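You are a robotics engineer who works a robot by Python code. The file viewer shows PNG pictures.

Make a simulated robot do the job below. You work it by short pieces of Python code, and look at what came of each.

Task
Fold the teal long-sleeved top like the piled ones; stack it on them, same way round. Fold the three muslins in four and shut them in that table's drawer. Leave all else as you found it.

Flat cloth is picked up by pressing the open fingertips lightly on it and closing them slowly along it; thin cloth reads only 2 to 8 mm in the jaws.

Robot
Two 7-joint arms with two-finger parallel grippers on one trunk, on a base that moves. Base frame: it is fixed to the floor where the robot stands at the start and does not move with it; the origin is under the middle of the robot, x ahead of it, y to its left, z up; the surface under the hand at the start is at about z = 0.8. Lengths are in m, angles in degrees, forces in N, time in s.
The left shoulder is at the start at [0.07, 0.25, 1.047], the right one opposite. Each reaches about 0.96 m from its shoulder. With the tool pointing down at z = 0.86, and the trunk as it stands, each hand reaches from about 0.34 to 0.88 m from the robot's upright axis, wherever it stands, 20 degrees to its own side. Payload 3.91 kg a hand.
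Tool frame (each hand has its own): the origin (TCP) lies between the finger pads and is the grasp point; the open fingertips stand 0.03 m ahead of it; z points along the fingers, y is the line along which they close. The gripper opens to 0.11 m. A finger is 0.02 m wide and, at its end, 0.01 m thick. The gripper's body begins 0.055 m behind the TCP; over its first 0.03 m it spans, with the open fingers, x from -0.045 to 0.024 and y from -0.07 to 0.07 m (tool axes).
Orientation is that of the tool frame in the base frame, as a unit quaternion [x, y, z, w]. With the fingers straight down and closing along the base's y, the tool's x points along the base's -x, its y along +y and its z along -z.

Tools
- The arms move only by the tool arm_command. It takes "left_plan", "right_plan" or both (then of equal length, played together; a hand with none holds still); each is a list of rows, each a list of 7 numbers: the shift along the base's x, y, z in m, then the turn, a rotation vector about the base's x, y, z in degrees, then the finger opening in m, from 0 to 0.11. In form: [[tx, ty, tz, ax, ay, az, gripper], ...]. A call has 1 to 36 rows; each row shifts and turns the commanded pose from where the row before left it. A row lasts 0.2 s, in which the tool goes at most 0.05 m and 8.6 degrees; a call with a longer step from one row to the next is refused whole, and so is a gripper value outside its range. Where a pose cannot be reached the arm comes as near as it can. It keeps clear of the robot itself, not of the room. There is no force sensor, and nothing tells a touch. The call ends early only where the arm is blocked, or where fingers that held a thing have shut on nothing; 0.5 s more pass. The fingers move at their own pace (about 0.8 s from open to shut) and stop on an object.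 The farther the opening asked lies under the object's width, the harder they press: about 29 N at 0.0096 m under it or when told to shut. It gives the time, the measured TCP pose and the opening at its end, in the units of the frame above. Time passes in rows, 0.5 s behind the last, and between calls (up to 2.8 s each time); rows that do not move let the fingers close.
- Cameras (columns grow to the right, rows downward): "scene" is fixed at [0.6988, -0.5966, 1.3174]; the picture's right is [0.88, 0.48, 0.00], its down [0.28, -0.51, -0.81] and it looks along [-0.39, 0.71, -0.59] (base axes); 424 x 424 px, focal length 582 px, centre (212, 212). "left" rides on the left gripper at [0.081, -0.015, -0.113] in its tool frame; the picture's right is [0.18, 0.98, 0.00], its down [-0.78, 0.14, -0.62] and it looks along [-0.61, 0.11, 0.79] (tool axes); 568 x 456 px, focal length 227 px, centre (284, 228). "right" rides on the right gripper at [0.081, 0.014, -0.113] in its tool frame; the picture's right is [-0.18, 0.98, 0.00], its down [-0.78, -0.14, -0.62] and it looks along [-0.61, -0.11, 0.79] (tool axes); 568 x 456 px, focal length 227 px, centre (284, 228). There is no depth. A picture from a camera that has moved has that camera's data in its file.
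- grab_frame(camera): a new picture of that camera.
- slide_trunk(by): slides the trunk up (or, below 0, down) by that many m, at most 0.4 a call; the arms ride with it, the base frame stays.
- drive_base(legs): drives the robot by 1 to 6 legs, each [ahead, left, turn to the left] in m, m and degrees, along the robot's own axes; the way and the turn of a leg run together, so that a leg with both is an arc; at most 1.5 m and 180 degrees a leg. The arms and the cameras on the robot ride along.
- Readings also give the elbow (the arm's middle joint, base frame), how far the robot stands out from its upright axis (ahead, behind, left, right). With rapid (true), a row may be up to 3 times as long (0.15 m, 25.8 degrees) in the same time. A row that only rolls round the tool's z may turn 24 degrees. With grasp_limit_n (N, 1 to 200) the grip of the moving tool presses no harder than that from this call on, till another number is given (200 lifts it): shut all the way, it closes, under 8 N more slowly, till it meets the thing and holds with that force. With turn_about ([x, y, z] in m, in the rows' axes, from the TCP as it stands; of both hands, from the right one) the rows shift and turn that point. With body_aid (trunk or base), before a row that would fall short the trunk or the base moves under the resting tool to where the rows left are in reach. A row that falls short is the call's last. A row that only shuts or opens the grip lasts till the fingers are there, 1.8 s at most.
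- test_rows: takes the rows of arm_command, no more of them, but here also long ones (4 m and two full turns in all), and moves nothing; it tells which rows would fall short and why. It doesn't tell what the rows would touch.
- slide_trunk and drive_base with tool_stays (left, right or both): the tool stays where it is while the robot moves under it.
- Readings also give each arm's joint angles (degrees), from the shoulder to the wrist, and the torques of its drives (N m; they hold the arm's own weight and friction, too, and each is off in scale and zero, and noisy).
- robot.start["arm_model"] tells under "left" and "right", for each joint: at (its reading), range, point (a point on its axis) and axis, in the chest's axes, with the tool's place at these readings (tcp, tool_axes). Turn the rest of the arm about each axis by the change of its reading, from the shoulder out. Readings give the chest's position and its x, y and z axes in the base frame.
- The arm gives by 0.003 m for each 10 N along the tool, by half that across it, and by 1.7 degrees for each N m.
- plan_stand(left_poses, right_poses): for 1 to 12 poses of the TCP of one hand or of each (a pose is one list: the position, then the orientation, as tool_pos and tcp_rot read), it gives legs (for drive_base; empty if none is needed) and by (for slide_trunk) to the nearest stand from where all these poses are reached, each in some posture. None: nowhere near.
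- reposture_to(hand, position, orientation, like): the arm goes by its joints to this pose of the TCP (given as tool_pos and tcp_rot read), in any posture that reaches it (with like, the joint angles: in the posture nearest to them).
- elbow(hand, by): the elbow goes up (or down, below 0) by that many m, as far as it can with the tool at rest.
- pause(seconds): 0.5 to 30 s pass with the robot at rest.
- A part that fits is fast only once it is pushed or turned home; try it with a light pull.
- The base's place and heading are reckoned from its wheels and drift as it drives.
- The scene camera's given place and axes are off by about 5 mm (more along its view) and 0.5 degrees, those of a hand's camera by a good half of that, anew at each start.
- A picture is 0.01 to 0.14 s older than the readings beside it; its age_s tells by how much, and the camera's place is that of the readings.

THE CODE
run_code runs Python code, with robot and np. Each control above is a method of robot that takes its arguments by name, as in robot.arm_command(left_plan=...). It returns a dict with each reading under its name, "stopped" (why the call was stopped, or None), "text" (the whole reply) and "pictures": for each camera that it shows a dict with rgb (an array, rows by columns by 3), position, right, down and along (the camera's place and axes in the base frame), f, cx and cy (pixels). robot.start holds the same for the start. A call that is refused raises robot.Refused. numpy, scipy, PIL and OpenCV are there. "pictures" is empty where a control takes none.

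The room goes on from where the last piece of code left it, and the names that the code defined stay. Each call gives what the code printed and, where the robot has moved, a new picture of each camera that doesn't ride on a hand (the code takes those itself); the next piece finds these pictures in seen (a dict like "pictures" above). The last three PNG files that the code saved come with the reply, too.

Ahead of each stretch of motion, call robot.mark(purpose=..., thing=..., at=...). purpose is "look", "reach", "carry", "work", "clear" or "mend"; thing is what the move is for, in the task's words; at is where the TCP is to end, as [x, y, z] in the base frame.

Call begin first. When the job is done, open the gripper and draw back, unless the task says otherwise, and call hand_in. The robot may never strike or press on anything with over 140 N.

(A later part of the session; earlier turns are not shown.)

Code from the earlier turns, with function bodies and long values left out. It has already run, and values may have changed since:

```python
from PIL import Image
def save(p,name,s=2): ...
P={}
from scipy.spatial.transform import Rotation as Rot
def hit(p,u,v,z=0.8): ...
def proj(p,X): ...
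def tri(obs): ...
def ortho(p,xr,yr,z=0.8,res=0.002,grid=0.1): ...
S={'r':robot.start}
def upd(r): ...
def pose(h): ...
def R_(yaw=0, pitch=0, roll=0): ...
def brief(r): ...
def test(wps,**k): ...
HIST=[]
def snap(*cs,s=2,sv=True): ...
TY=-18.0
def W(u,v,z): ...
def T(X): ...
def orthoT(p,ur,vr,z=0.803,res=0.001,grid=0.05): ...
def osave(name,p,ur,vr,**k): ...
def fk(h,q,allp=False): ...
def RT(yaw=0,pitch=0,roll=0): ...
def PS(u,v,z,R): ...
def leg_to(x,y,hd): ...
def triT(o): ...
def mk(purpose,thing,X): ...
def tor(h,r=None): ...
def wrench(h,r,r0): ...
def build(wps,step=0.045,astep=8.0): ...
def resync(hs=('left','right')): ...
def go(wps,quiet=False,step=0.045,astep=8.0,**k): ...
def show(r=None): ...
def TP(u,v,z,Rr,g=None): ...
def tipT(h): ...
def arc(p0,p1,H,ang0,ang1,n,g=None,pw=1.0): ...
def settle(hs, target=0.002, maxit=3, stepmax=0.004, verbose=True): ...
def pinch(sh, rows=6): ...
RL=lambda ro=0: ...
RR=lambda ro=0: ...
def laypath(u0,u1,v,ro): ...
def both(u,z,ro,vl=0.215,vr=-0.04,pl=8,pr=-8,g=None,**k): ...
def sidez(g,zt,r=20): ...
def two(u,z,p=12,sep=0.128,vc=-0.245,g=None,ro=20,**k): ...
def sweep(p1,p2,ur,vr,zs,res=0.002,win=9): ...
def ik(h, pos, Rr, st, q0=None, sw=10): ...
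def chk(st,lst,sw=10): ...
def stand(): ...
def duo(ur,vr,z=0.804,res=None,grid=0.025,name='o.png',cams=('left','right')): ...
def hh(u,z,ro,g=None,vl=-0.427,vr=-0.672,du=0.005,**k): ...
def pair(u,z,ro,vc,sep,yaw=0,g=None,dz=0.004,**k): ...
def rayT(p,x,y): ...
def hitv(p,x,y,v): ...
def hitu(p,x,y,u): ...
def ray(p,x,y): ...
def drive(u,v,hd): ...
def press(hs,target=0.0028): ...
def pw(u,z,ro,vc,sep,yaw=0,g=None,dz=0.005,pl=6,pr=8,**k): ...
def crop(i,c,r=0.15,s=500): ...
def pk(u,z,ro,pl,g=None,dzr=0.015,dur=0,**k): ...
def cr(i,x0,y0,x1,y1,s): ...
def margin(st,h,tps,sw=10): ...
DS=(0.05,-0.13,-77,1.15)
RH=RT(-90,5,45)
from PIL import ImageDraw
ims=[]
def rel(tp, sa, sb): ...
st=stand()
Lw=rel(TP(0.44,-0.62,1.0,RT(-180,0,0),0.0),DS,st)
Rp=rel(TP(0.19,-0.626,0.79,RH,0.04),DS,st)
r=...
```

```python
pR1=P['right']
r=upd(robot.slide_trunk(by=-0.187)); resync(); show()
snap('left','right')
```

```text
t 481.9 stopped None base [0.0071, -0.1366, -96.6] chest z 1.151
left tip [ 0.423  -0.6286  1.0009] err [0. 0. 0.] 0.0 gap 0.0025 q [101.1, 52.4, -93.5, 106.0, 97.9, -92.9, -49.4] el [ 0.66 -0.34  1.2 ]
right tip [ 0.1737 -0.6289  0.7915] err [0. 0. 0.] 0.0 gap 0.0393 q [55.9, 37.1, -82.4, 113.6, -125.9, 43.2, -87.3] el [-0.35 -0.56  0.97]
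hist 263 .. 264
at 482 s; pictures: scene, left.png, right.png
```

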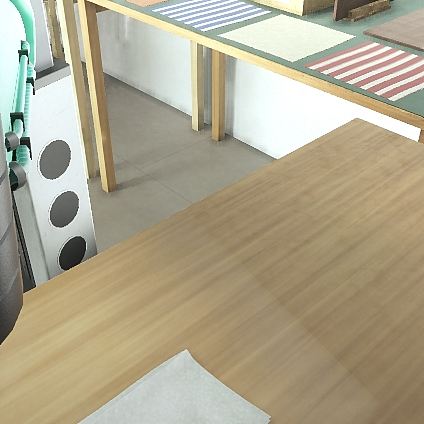

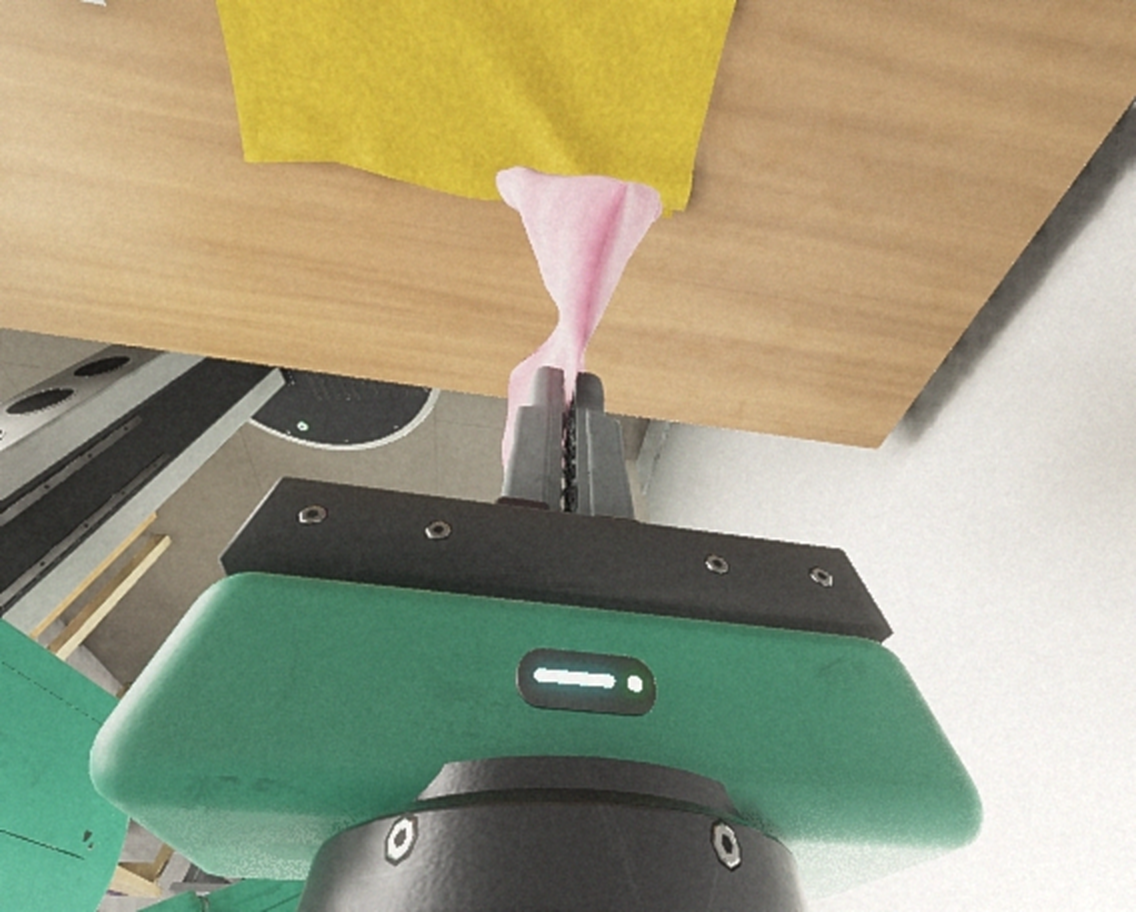

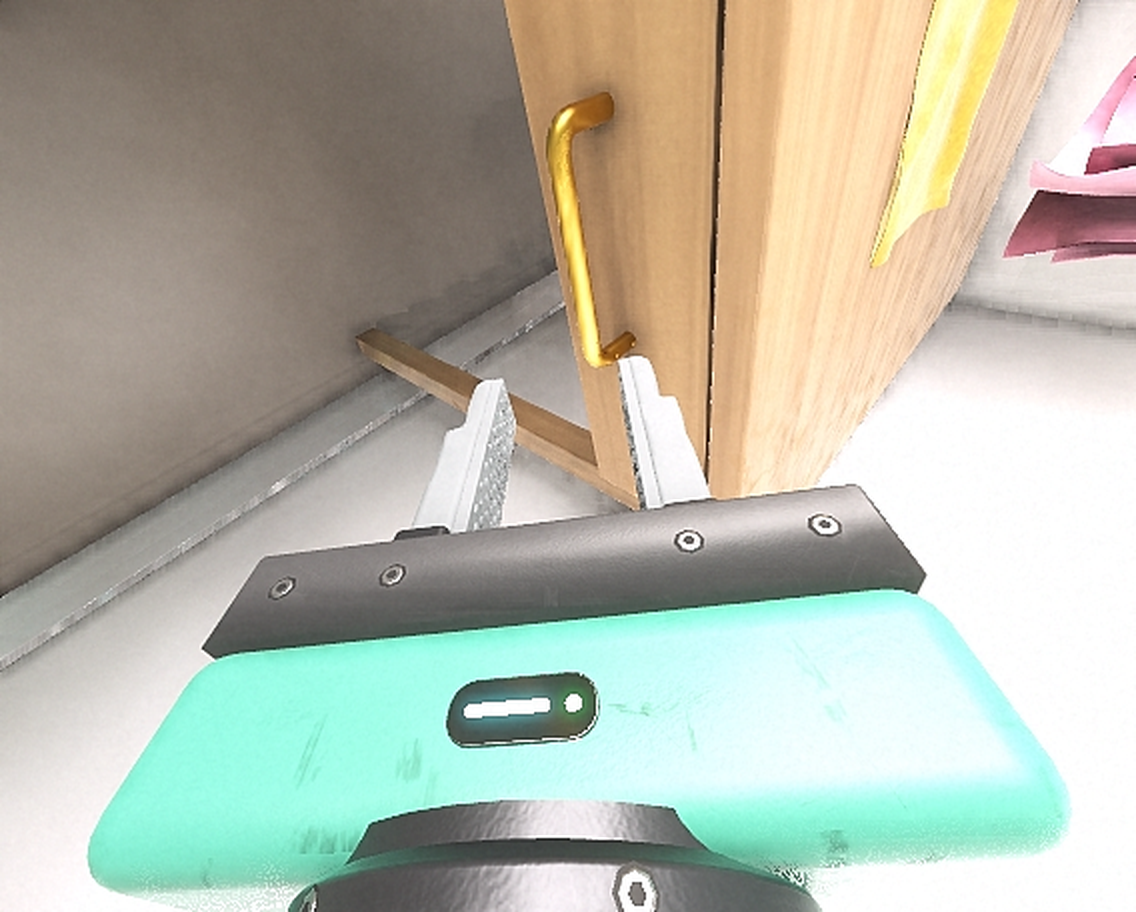

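```python
pR2=P['right']
a=Image.fromarray(pR1['rgb'][40:180,160:280]).resize((720,840),Image.BICUBIC); b=Image.fromarray(pR2['rgb'][30:200,250:370]).resize((600,850),Image.BICUBIC)
im=Image.new('RGB',(1320,850)); im.paste(a,(0,0)); im.paste(b,(720,0)); im.save('z.png')
for nm,o1,o2 in [('post1',(414,126),(609,106)),('bend1',(378,138),(561,126)),('bend2',(441,305),(596,358)),('post2',(470,295),(632,340)),('yel',(661,240),(874,266)),('legfoot',(322,322),(357,340))]:
    print(nm,triT([(pR1,o1[0]/2,o1[1]/2),(pR2,o2[0]/2,o2[1]/2)]))
# table edge
for x,y in [(455,0),(500,200),(582,510)]: print('edge1',np.round(T(hit(pR1,x/2,y/2,0.803)),3))
for x,y in [(795,0),(765,250),(742,490)]: print('edge2',np.round(T(hit(pR2,x/2,y/2,0.803)),3))
pl=P['left']
for x,y in [(0,329),(480,395),(879,448)]: print('edgeL',np.round(T(hit(pl,x/2,y/2,0.803)),3))
```

```text
post1 (array([ 0.2997, -0.5702,  0.7146]), [array([-0.1, -0.4]), array([0. , 0.6])])
bend1 (array([ 0.2725, -0.5708,  0.7076]), [array([-0.1, -0. ]), array([0., 0.])])
bend2 (array([ 0.2674, -0.6966,  0.7085]), [array([-0., -0.]), array([0., 0.])])
post2 (array([ 0.2953, -0.6979,  0.716 ]), [array([ 0.1, -0.6]), array([-0.2,  0.8])])
yel (array([ 0.4646, -0.7069,  0.8055]), [array([-0., -0.]), array([-0.,  0.])])
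legfoot (array([ 0.338 , -0.9315, -0.0769]), [array([ 0. , -0.1]), array([-0. ,  0.1])])
edge1 [ 0.299 -0.518  0.803]
edge1 [ 0.293 -0.614  0.803]
edge1 [ 0.289 -0.948  0.803]
edge2 [ 0.296 -0.546  0.803]
edge2 [ 0.292 -0.626  0.803]
edge2 [ 0.295 -0.794  0.803]
edgeL [ 0.297 -0.198  0.803]
edgeL [ 0.295 -0.57   0.803]
edgeL [ 0.295 -0.943  0.803]
at 482 s; pictures: z.png
```

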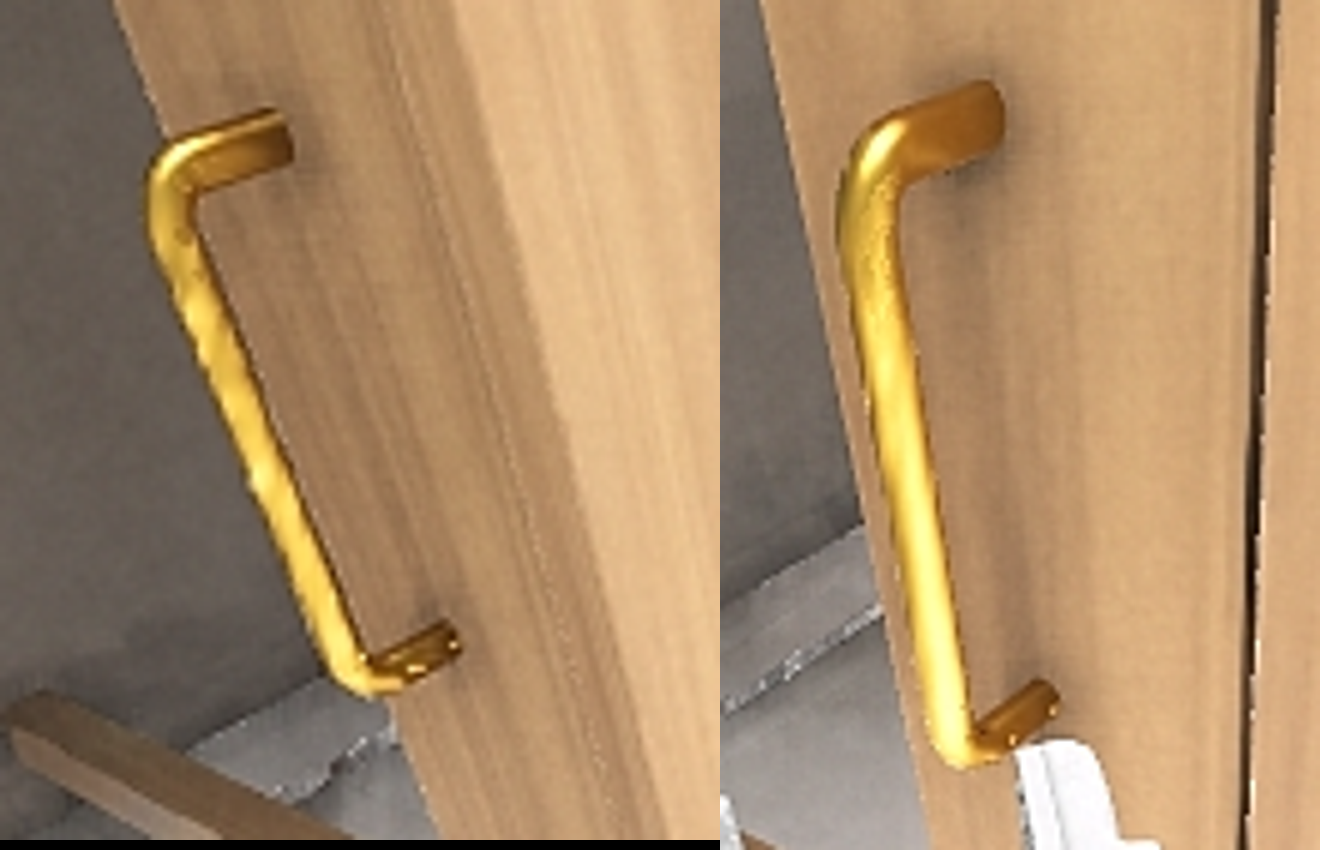

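```python
RH=RT(-90,5,52)
ax=T(RH.apply([0,0,1])); print(np.round(ax,3))
bar=np.array([0.267,-0.634,0.711])
def hp(d,du=0,g=None):
    X=bar+ax*d+np.array([du,0,0]); return TP(*X,RH,g)
test([{'right':hp(-0.025,0,0.032)},{'right':hp(0.012)},{'right':hp(0.012,-0.28)}])
mk('reach','drawer handle',hp(0.012)[0])
r=go([{'right':hp(-0.025,0,0.032),'n':4}])
snap('right')
```

```text
[ 0.785 -0.087 -0.613]
11 rows: every row is in reach
t 483.7 stopped None base [0.0071, -0.1366, -96.6] chest z 1.151
left tip [ 0.4228 -0.6283  1.0003] err [-0.2  0.3 -0.6] 0.0 gap 0.0025 q [101.0, 52.4, -93.6, 106.1, 97.8, -92.9, -49.3] el [ 0.66 -0.34  1.2 ]
right tip [ 0.2476 -0.632   0.7256] err [ 0.3 -0.1 -0.6] 0.3 gap 0.0323 q [50.1, 26.9, -84.1, 99.1, -128.0, 31.2, -93.1] el [-0.29 -0.56  0.92]
hist 265 .. 265
at 484 s; pictures: scene, right.png
```

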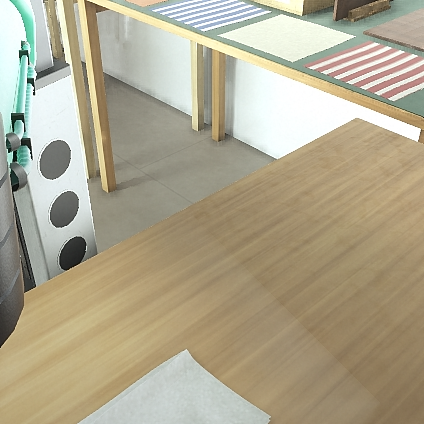

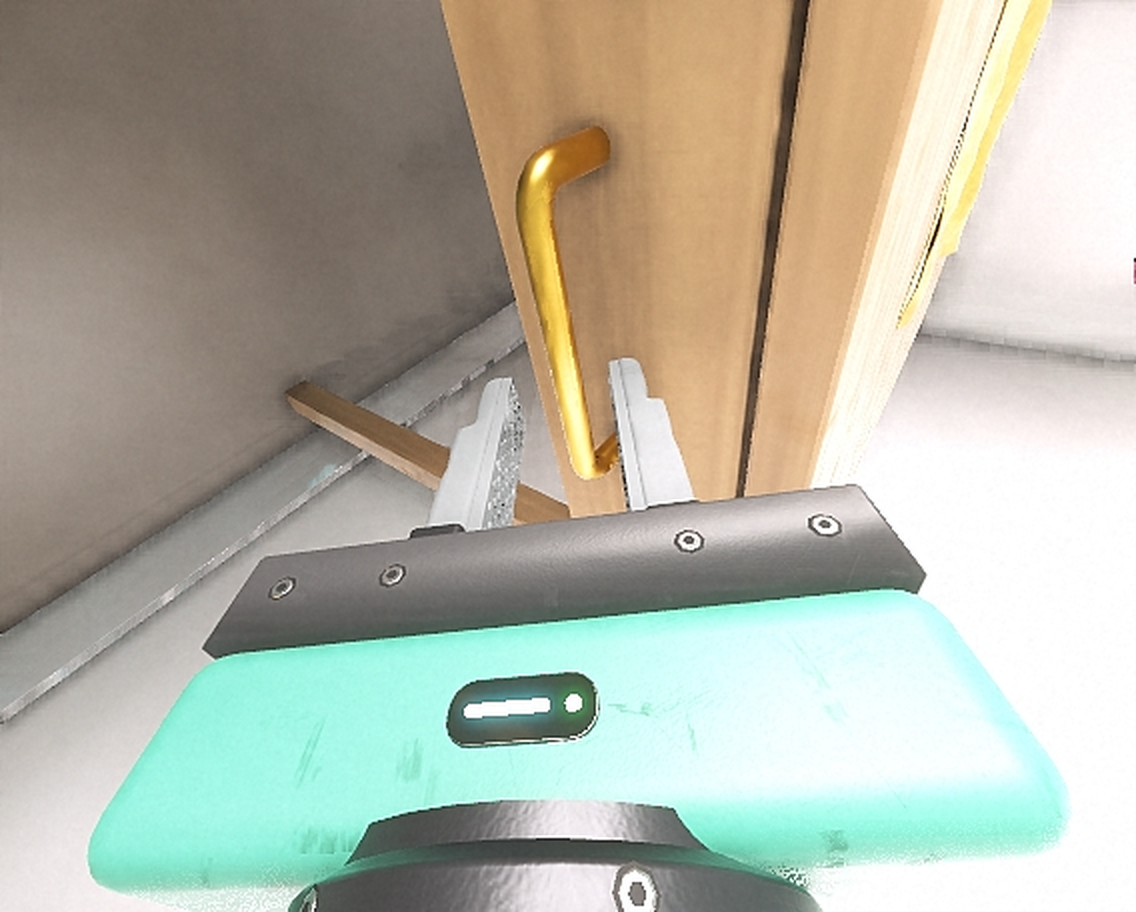

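```python
pR3=P['right']
for nm,o1,o2,o3 in [('post1',(414,126),(609,106),(603,145)),('bend1',(378,138),(561,126),(537,172)),('bend2',(441,305),(596,358),(589,466))]:
    print(nm,triT([(pR1,o1[0]/2,o1[1]/2),(pR2,o2[0]/2,o2[1]/2),(pR3,o3[0]/2,o3[1]/2)]))
    print(nm,'2-3',triT([(pR2,o2[0]/2,o2[1]/2),(pR3,o3[0]/2,o3[1]/2)]))
# face edges on u=0.296
for nm,(x,y) in dict(top=(868,250),under=(772,250),gap=(762,250),bottom=(503,250),bottom2=(445,10)).items(): print(nm,np.round(hitu(pR3,x/2,y/2,0.296),3))
# table edge from both views
for p,pts in ((pR2,[(795,0),(742,490)]),(pR3,[(928,0),(812,480)]),(pR1,[(455,0),(582,510)])):
    o,d1=rayT(p,pts[0][0]/2,pts[0][1]/2); _,d2=rayT(p,pts[1][0]/2,pts[1][1]/2); n=np.cross(d1,d2)
    print('z of edge for u=.29,.296,.30:',[round(o[2]-(n[0]*(u-o[0])+n[1]*(-0.63-o[1]))/n[2],4) for u in (0.29,0.296,0.30)])
for p,pts in ((pR2,[(560,170),(591,340)]),(pR3,[(538,230),(581,430)]),(pR1,[(380,165),(432,285)])):
    o,d1=rayT(p,pts[0][0]/2,pts[0][1]/2); _,d2=rayT(p,pts[1][0]/2,pts[1][1]/2); n=np.cross(d1,d2)
    print('z of bar for u=.262,.267,.272:',[round(o[2]-(n[0]*(u-o[0])+n[1]*(-0.634-o[1]))/n[2],4) for u in (0.262,0.267,0.272)])
```

```text
post1 (array([ 0.2993, -0.5696,  0.7154]), [array([-0.3, -0.8]), array([0.3, 0. ]), array([-0.3,  1.6])])
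post1 2-3 (array([ 0.2967, -0.5687,  0.7175]), [array([ 0.1, -0.6]), array([-0.1,  0.9])])
bend1 (array([ 0.2723, -0.5703,  0.7083]), [array([-0.1, -0.4]), array([ 0.3, -0.6]), array([-0.4,  1.8])])
bend1 2-3 (array([ 0.2731, -0.5702,  0.7075]), [array([ 0.3, -0.9]), array([-0.4,  1.4])])
bend2 (array([ 0.2673, -0.6962,  0.7092]), [array([ 0. , -0.1]), array([ 0.3, -0.1]), array([-0.5,  0.3])])
bend2 2-3 (array([ 0.2675, -0.6962,  0.7091]), [array([ 0.3, -0.1]), array([-0.4,  0.2])])
top [ 0.296 -0.596  0.801]
under [ 0.296 -0.598  0.776]
gap [ 0.296 -0.598  0.773]
bottom [ 0.296 -0.606  0.657]
bottom2 [ 0.296 -0.527  0.66 ]
z of edge for u=.29,.296,.30: [np.float64(0.8055), np.float64(0.8027), np.float64(0.8009)]
z of edge for u=.29,.296,.30: [np.float64(0.8023), np.float64(0.8014), np.float64(0.8008)]
z of edge for u=.29,.296,.30: [np.float64(0.8119), np.float64(0.8038), np.float64(0.7984)]
z of bar for u=.262,.267,.272: [np.float64(0.7127), np.float64(0.7073), np.float64(0.702)]
z of bar for u=.262,.267,.272: [np.float64(0.7144), np.float64(0.7096), np.float64(0.7047)]
z of bar for u=.262,.267,.272: [np.float64(0.7174), np.float64(0.7066), np.float64(0.6957)]
at 484 s; pictures: none, as the robot has not moved
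```

```python
bar=np.array([0.263,-0.634,0.7135])
r=go([{'right':hp(0.016,0,0.028),'n':3},{'right':(None,None,0.0)},{'right':(None,None,0.0)}])
r0=r
if 0.005<r['right_finger_gap']<0.02 and not r['stopped']:
    mk('work','drawer',hp(0.016,-0.24)[0])
    r=go([{'right':hp(0.016,-0.02),'n':2},{'right':hp(0.016,-0.16),'n':6}])
    print(wrench('right',r,r0))
snap('right','left')
```

```text
t 485.7 stopped None base [0.0071, -0.1366, -96.6] chest z 1.151
left tip [ 0.4235 -0.6283  0.9999] err [ 0.4  0.3 -1. ] 0.0 gap 0.0025 q [101.0, 52.4, -93.6, 106.0, 97.8, -92.9, -49.4] el [ 0.66 -0.34  1.2 ]
right tip [ 0.2765 -0.6361  0.7037] err [ 1.  -0.7  0.1] 0.2 gap 0.0118 q [49.5, 22.2, -84.9, 93.0, -127.7, 29.6, -94.5] el [-0.26 -0.56  0.91]
t 487.7 stopped None base [0.0071, -0.1366, -96.6] chest z 1.1513
left tip [ 0.423  -0.6283  1.    ] err [ 0.   0.3 -0.9] 0.0 gap 0.0025 q [101.0, 52.4, -93.6, 106.0, 97.8, -92.9, -49.4] el [ 0.66 -0.34  1.2 ]
right tip [ 0.119  -0.6344  0.7031] err [ 3.3  0.8 -0.7] 0.4 gap 0.0118 q [52.0, 43.9, -91.3, 105.5, -114.0, 19.9, -107.2] el [-0.39 -0.53  0.96]
[ -5.4 -12.8   4.1]
hist 266 .. 267
at 488 s; pictures: scene, right.png, left.png
```

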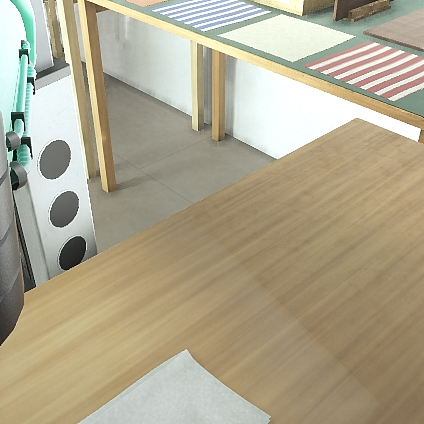

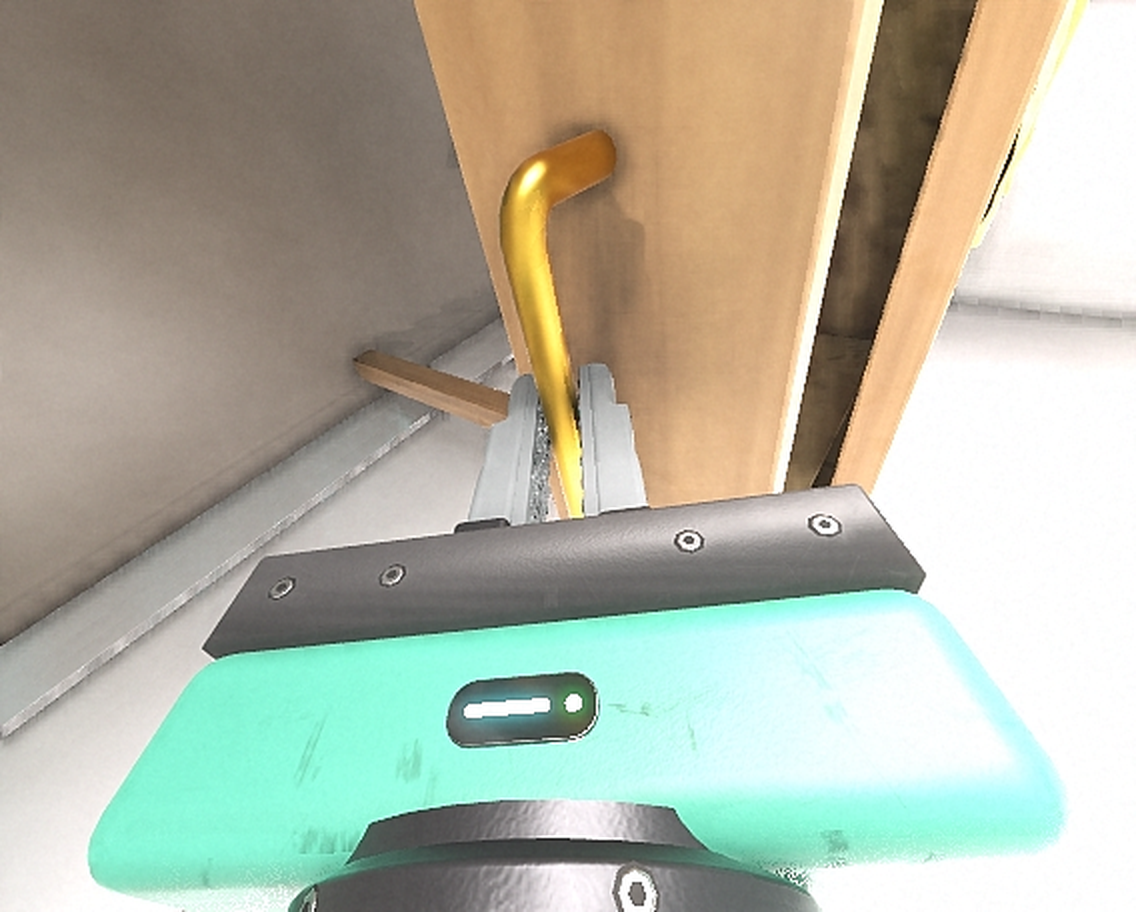

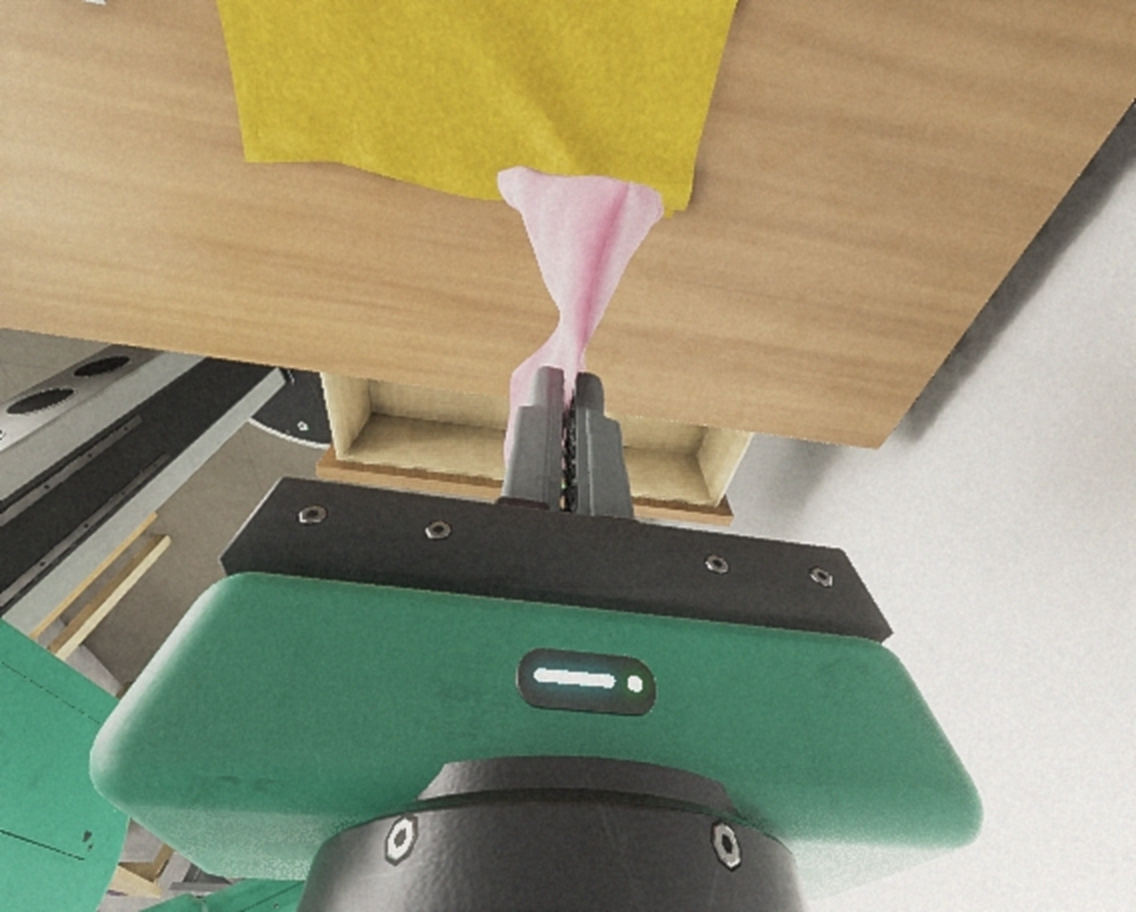

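```python
pl=P['left']; pr=P['right']
Image.fromarray(pl['rgb'][170:280,140:400]).resize((1300,550),Image.BICUBIC).save('z.png')
for nm,(x,y) in dict(fl=(317,470),fr=(732,521),fl_in=(320,457),fr_in=(728,505)).items(): print(nm,np.round(T(hit(pl,x/2,y/2,0.773)),3))
for nm,(x,y) in dict(tl=(343,456),tr=(712,497),bl=(372,413),br=(697,451)).items(): print(nm,[np.round(hitu(pl,x/2,y/2,u),3) for u in (0.158,0.168)])
for nm,(x,y) in dict(corner=(866,340)).items():
    for v in (-0.82,-0.84): print(nm,np.round(hitv(pr,x/2,y/2,v),3))
g=np.clip((pr['rgb'][0:260,370:520]/255.)**0.5*255,0,255).astype(np.uint8); Image.fromarray(g).resize((600,1040),Image.BICUBIC).save('z2.png')
```

```text
fl [ 0.158 -0.398  0.773]
fr [ 0.151 -0.863  0.773]
fl_in [ 0.176 -0.404  0.773]
fr_in [ 0.175 -0.849  0.773]
tl [array([ 0.158, -0.415,  0.746]), array([ 0.168, -0.42 ,  0.758])]
tr [array([ 0.158, -0.844,  0.743]), array([ 0.168, -0.837,  0.754])]
bl [array([ 0.158, -0.417,  0.658]), array([ 0.168, -0.422,  0.672])]
br [array([ 0.158, -0.846,  0.651]), array([ 0.168, -0.839,  0.666])]
corner [ 0.513 -0.82   0.752]
corner [ 0.549 -0.84   0.749]
at 488 s; pictures: z.png, z2.png
```

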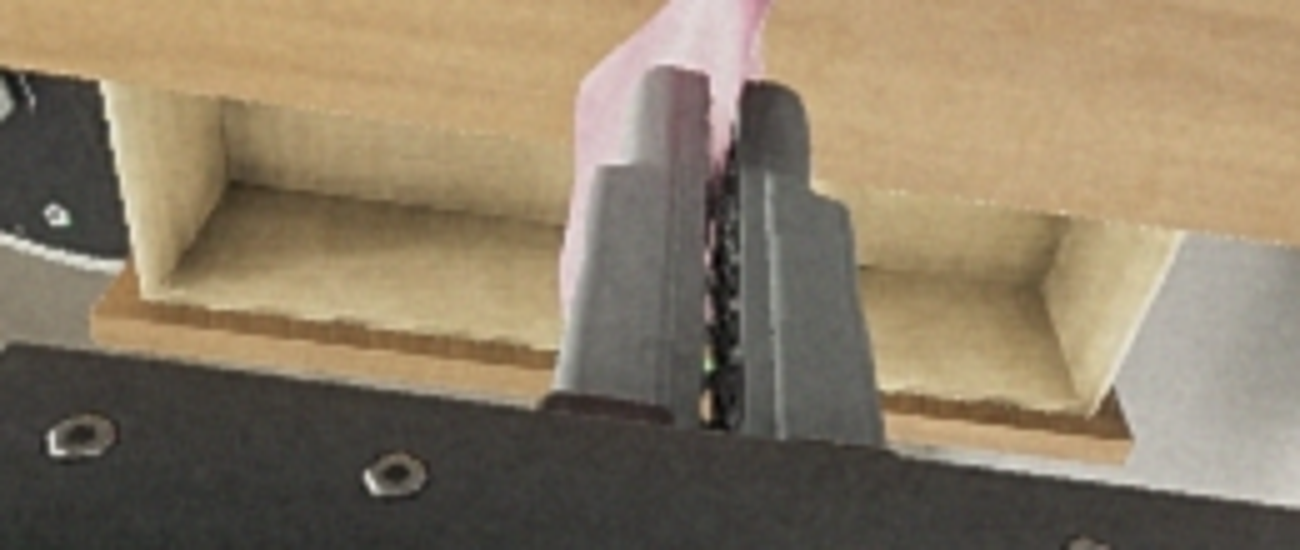

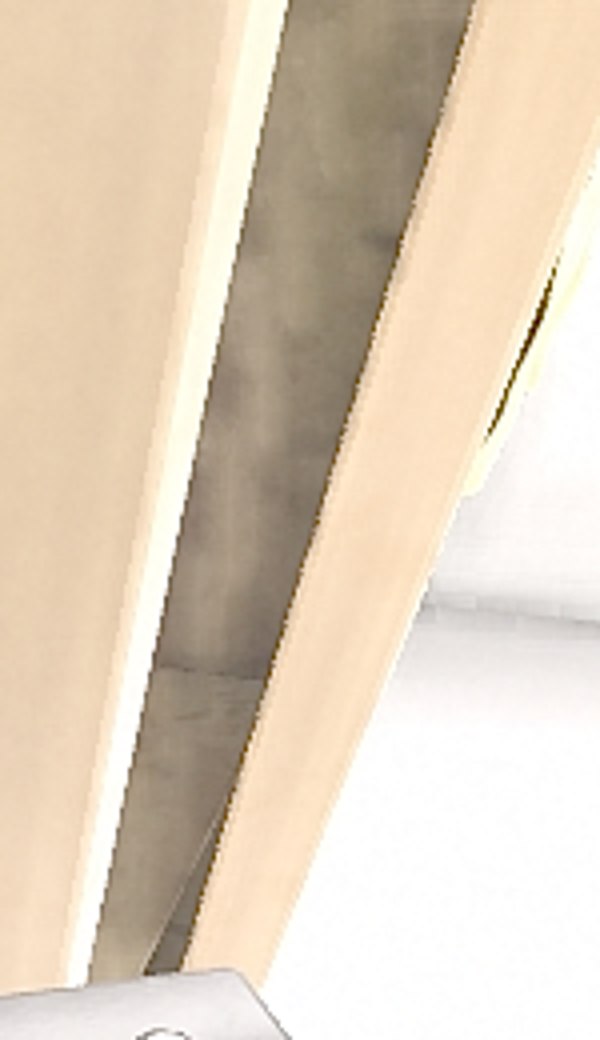

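```python
RL=RT(-180,0,0)
wps=[{'right':hp(0.016,-0.26),'left':TP(0.18,-0.77,0.98,RL,0.0),'n':9}]
test(wps)
r0=S['r']
r=go(wps); print(wrench('right',r,r0))
snap('right','left')
```

```text
9 rows: every row is in reach
t 490.0 stopped None base [0.0071, -0.1366, -96.6] chest z 1.15
left tip [ 0.1781 -0.7703  0.9796] err [-1.9 -0.3 -0.4] 0.3 gap 0.0025 q [97.4, 12.9, -93.5, 75.5, 97.2, -90.0, -39.5] el [ 0.45 -0.52  1.2 ]
right tip [ 0.0188 -0.6329  0.7028] err [ 3.1  2.2 -1. ] 0.7 gap 0.0118 q [54.3, 56.7, -96.1, 108.8, -84.9, 15.4, -137.9] el [-0.46 -0.5   1.01]
[ 3.7 -2.3 -2.8]
hist 268 .. 269
at 491 s; pictures: scene, right.png, left.png
```

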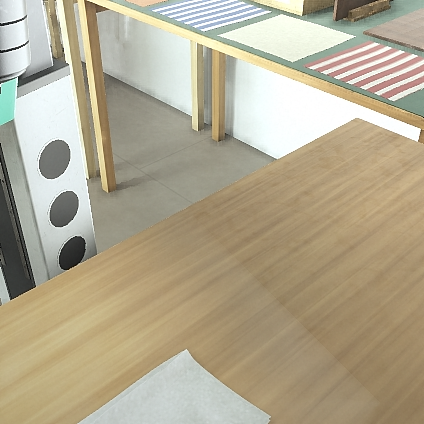

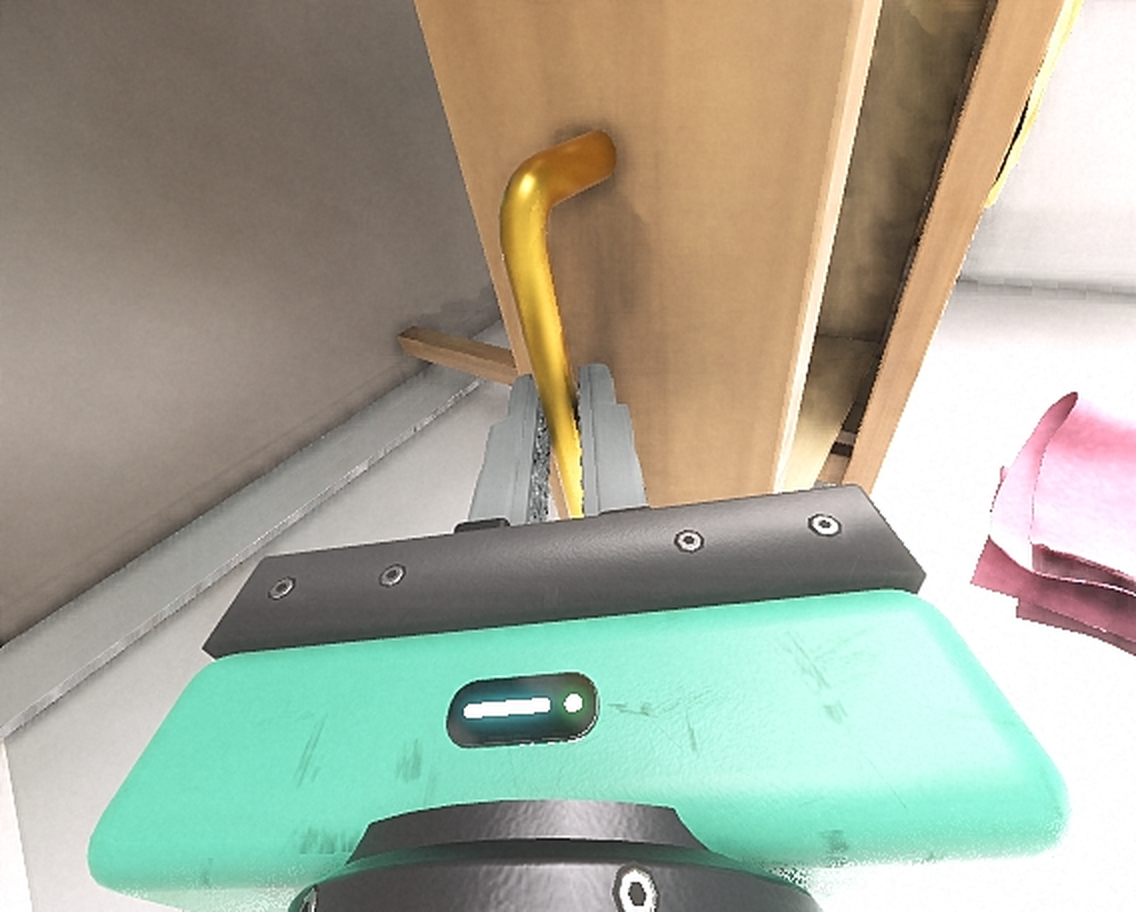

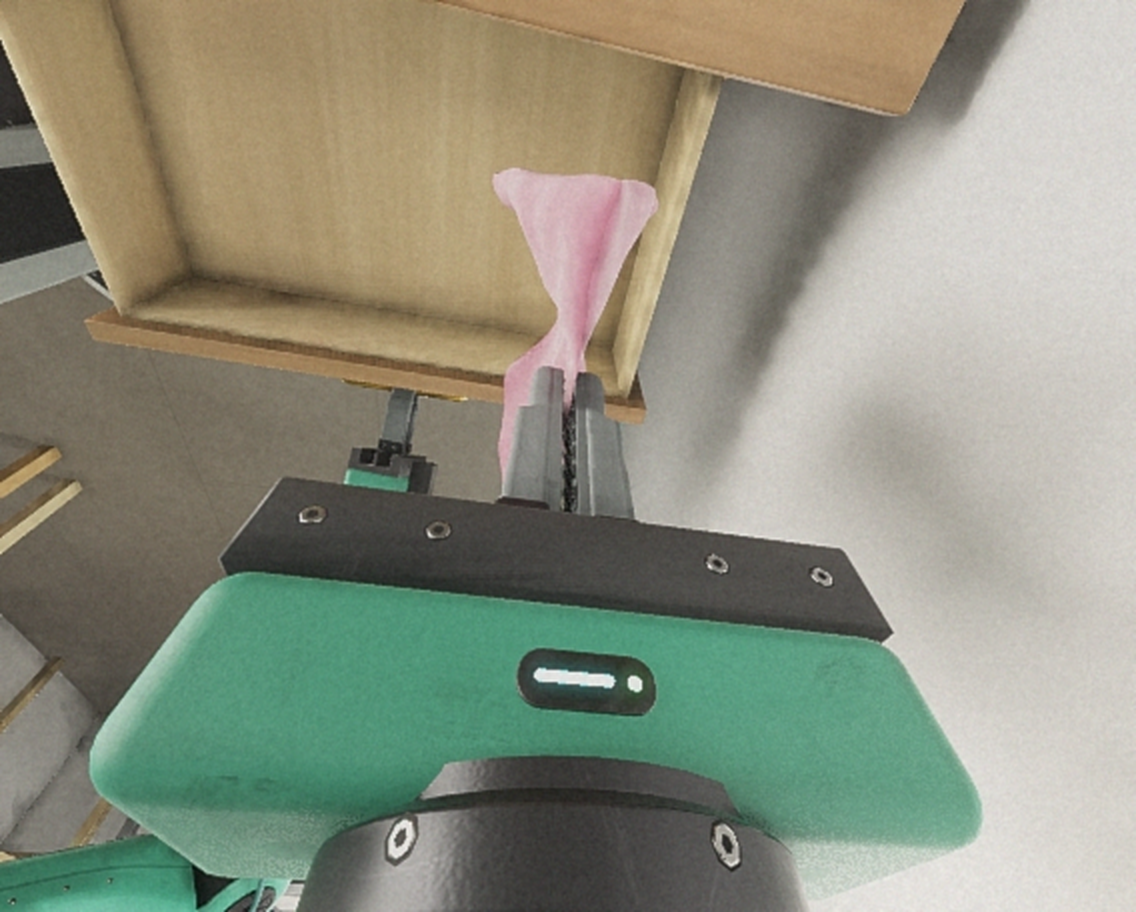

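```python
pl0=HIST[267][1]; pl=P['left']; pr=P['right']
pl0s=dict(pl0); pl0s['position']=np.array(pl0['position'])+W(-0.1002,0.001,0)
for nm,a,b in [('floorL',(372,413),(192,277)),('topL',(348,455),(133,312)),('topR',(712,497),(617,390)),('frontL',(317,470),(93,338)),('frontR',(732,521),(645,421))]:
    print(nm,triT([(pl0s,a[0]/2,a[1]/2),(pl,b[0]/2,b[1]/2)]))
for z in (0.66,0.67): print(z,np.round(T(hit(pl,192/2,277/2,z)),3),np.round(T(hit(pl,612/2,345/2,z)),3),np.round(T(hit(pl,683/2,75/2,z)),3),np.round(T(hit(pl,108/2,0,z)),3))
print('edge',np.round(T(hit(pl,450/2,0,0.803)),3),np.round(T(hit(pl,906/2,110/2,0.803)),3))
Image.fromarray(pr['rgb'][180:340,470:568]).resize((588,960),Image.BICUBIC).save('z.png')
for nm,(x,y) in dict(a=(1076,392),b=(1033,545),c=(990,535),d=(973,584),e=(1016,618),f=(1033,570),g=(1002,467)).items(): print(nm,[np.round(hitu(pr,x/2,y/2,u),3) for u in (0.11,0.2)])
```

```text
floorL (array([ 0.0652, -0.4198,  0.6695]), [array([-0.3,  0.3]), array([ 0.4, -0.3])])
topL (array([ 0.0593, -0.4187,  0.7466]), [array([-0.3,  0.3]), array([ 0.5, -0.4])])
topR (array([ 0.0589, -0.8387,  0.7472]), [array([-1. ,  0.8]), array([ 1.2, -1. ])])
frontL (array([ 0.0328, -0.3814,  0.7507]), [array([-0.9,  1.1]), array([ 1.4, -1.3])])
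frontR (array([ 0.0367, -0.8696,  0.7601]), [array([-0.6,  0.5]), array([ 0.8, -0.6])])
0.66 [ 0.06  -0.412  0.66 ] [ 0.062 -0.837  0.66 ] [ 0.291 -0.84   0.66 ] [ 0.259 -0.416  0.66 ]
0.67 [ 0.065 -0.419  0.67 ] [ 0.066 -0.836  0.67 ] [ 0.29  -0.838  0.67 ] [ 0.259 -0.424  0.67 ]
edge [ 0.289 -0.69   0.803] [ 0.288 -0.941  0.803]
a [array([ 0.11 , -0.656,  0.843]), array([ 0.2  , -0.71 ,  0.864])]
b [array([ 0.11 , -0.729,  0.86 ]), array([ 0.2  , -0.817,  0.889])]
c [array([ 0.11 , -0.731,  0.847]), array([ 0.2  , -0.82 ,  0.869])]
d [array([ 0.11 , -0.766,  0.852]), array([ 0.2  , -0.871,  0.878])]
e [array([ 0.11 , -0.778,  0.872]), array([ 0.2  , -0.89 ,  0.908])]
f [array([ 0.11 , -0.743,  0.865]), array([ 0.2  , -0.839,  0.897])]
g [array([ 0.11 , -0.693,  0.837]), array([ 0.2  , -0.765,  0.856])]
at 491 s; pictures: z.png
```

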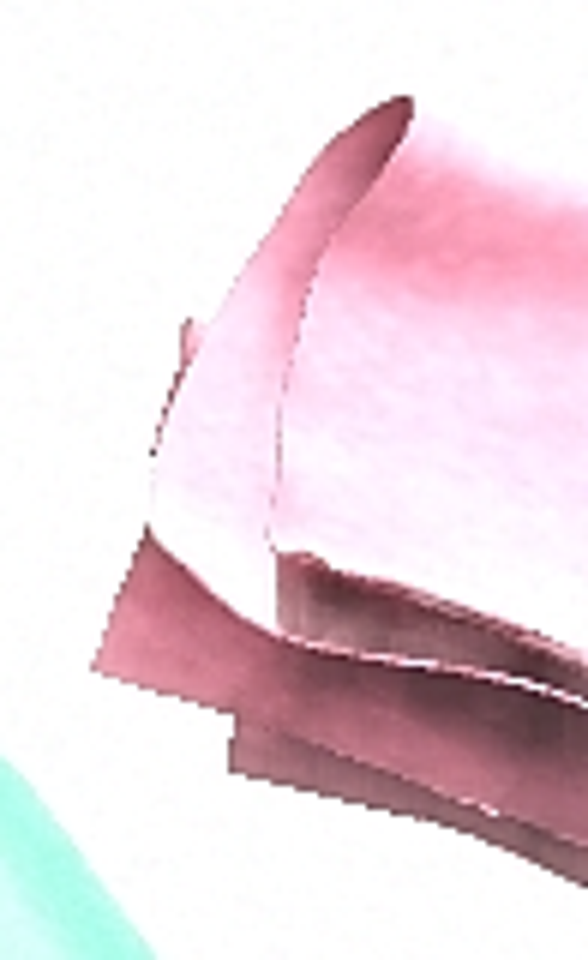

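```python
ZF=0.669
def LP(v,z,lean,g=0.0,u=0.165): return TP(u,v,z,RT(-180,0,lean),g)
w1=[{'left':LP(-0.765,0.87,12),'n':4},{'left':LP(-0.785,0.812,22),'n':3}]
w2=[{'left':LP(-0.77,0.785,27),'n':2},{'left':LP(-0.73,0.752,33),'n':3},{'left':LP(-0.69,0.725,38),'n':3},{'left':LP(-0.655,0.704,40),'n':3}]
test(w1+w2)
mk('carry','pink muslin',LP(-0.655,0.704,40)[0])
r=go(w1)
snap('left','right')
```

```text
18 rows: every row is in reach
t 494.5 stopped None base [0.0071, -0.1366, -96.6] chest z 1.1509
left tip [ 0.1649 -0.7861  0.8117] err [-0.1 -1.1 -0.3] 0.2 gap 0.0025 q [86.1, 15.2, -104.5, 87.2, 65.4, -64.8, -21.0] el [ 0.47 -0.51  1.12]
right tip [ 0.0186 -0.633   0.7029] err [ 2.9  2.1 -0.9] 0.6 gap 0.0118 q [54.4, 56.6, -96.2, 108.7, -85.2, 15.3, -137.6] el [-0.46 -0.5   1.01]
hist 270 .. 271
at 495 s; pictures: scene, left.png, right.png
```

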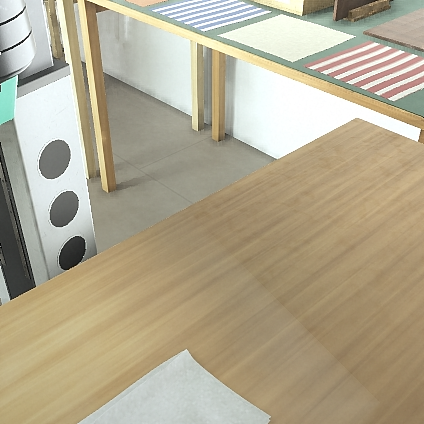

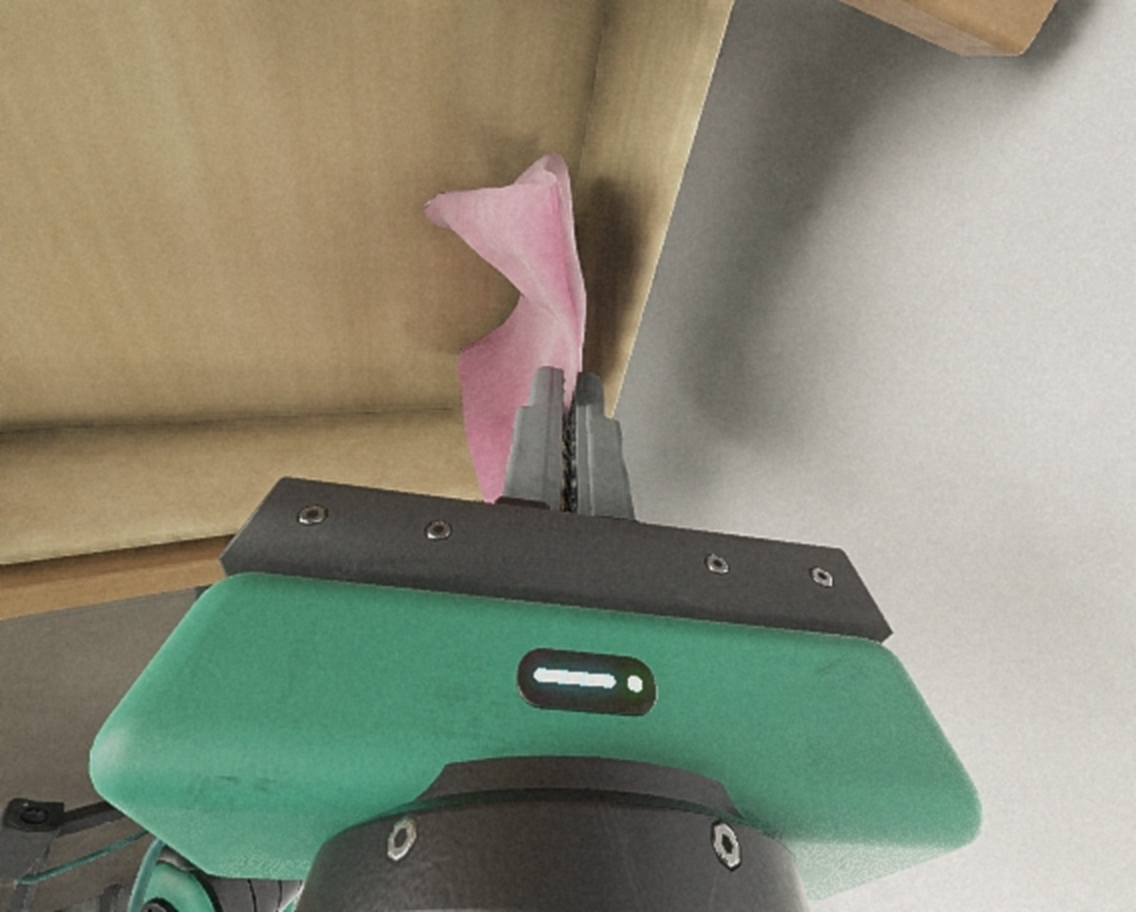

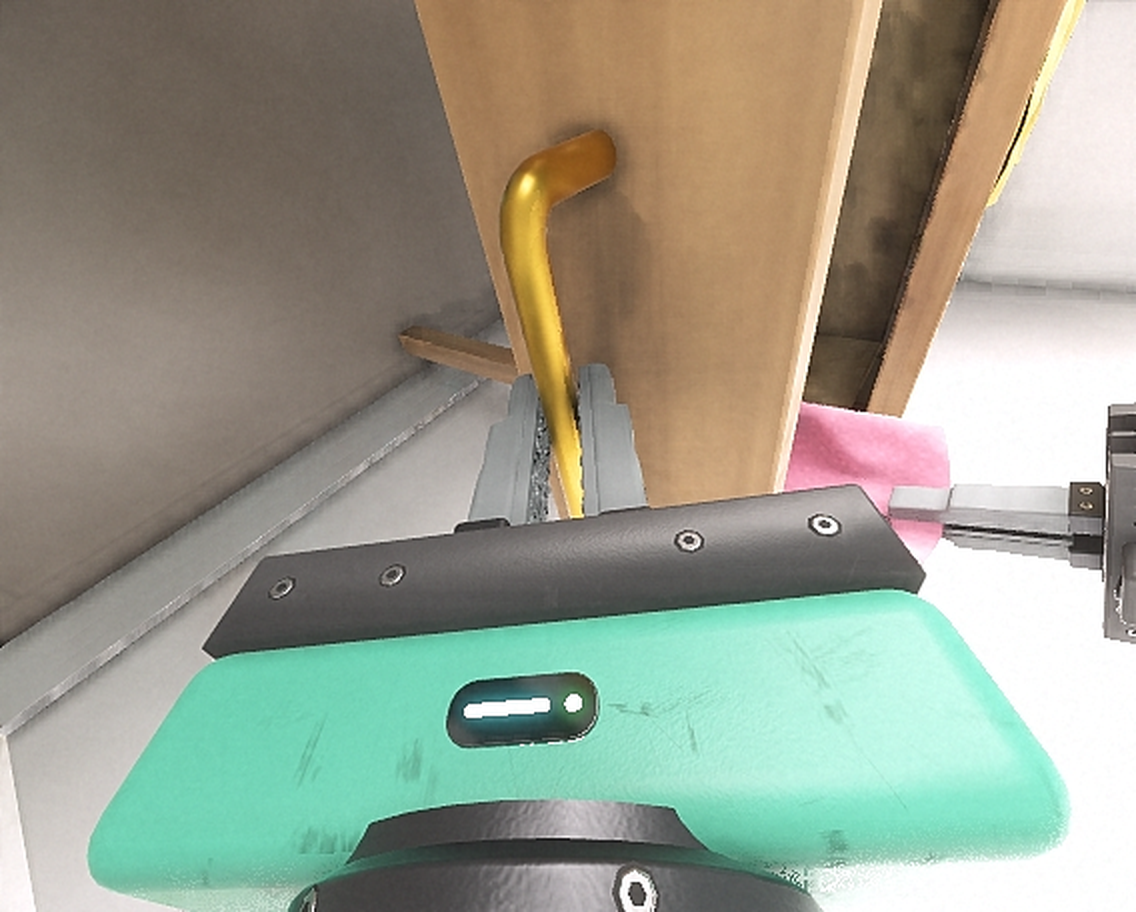

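```python
pl=P['left']
for nm,(x,y) in dict(lowfar=(426,208),upfar=(556,155),notch=(520,298),lowmid=(460,350)).items(): print(nm,[np.round(T(hit(pl,x/2,y/2,z)),3) for z in (0.675,0.69,0.72)])
Image.fromarray(pl['rgb'][60:260,190:330]).resize((840,1200),Image.BICUBIC).save('z.png')
```

```text
lowfar [array([ 0.19 , -0.756,  0.675]), array([ 0.194, -0.754,  0.69 ]), array([ 0.2 , -0.75,  0.72])]
upfar [array([ 0.222, -0.822,  0.675]), array([ 0.224, -0.816,  0.69 ]), array([ 0.226, -0.804,  0.72 ])]
notch [array([ 0.146, -0.811,  0.675]), array([ 0.152, -0.806,  0.69 ]), array([ 0.163, -0.795,  0.72 ])]
lowmid [array([ 0.112, -0.776,  0.675]), array([ 0.119, -0.773,  0.69 ]), array([ 0.135, -0.766,  0.72 ])]
at 495 s; pictures: z.png
```

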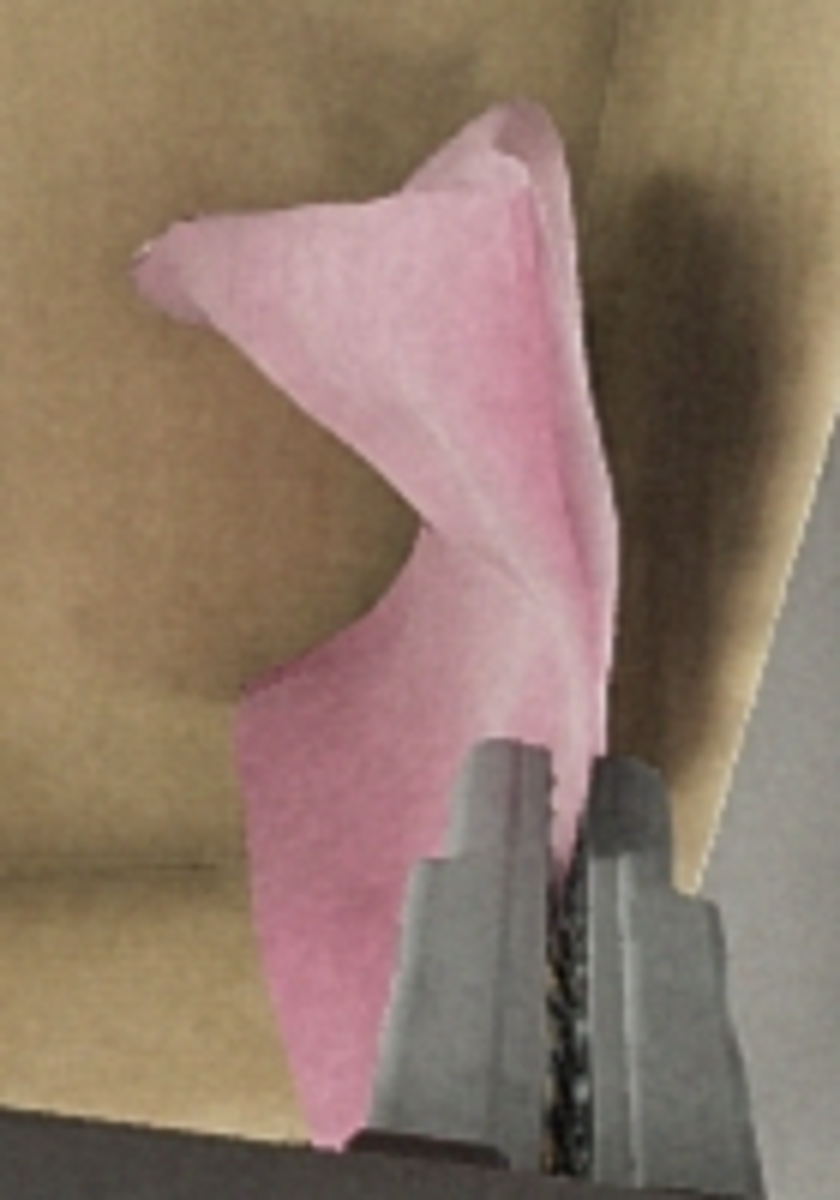

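```python
w2=[{'left':LP(-0.775,0.79,27),'n':2},{'left':LP(-0.73,0.76,33),'n':3},{'left':LP(-0.685,0.73,39),'n':3},{'left':LP(-0.64,0.708,42),'n':3}]
r=go(w2)
snap('left')
pl=P['left']
Image.fromarray(orthoT(pl,(0.04,0.30),(-0.86,-0.50),z=0.675,res=0.0004,grid=0.025)).save('o.png')
```

```text
t 497.4 stopped None base [0.0071, -0.1366, -96.6] chest z 1.1505
left tip [ 0.1643 -0.6412  0.7083] err [-0.7 -1.3  0.4] 0.3 gap 0.0025 q [72.1, 21.0, -117.1, 112.0, 15.4, -73.3, 15.4] el [ 0.5  -0.47  1.03]
right tip [ 0.0183 -0.6329  0.7029] err [ 2.7  2.2 -0.8] 0.7 gap 0.0118 q [54.3, 56.6, -96.1, 108.7, -84.9, 15.5, -137.9] el [-0.46 -0.5   1.01]
hist 272 .. 272
at 498 s; pictures: scene, left.png, o.png
```

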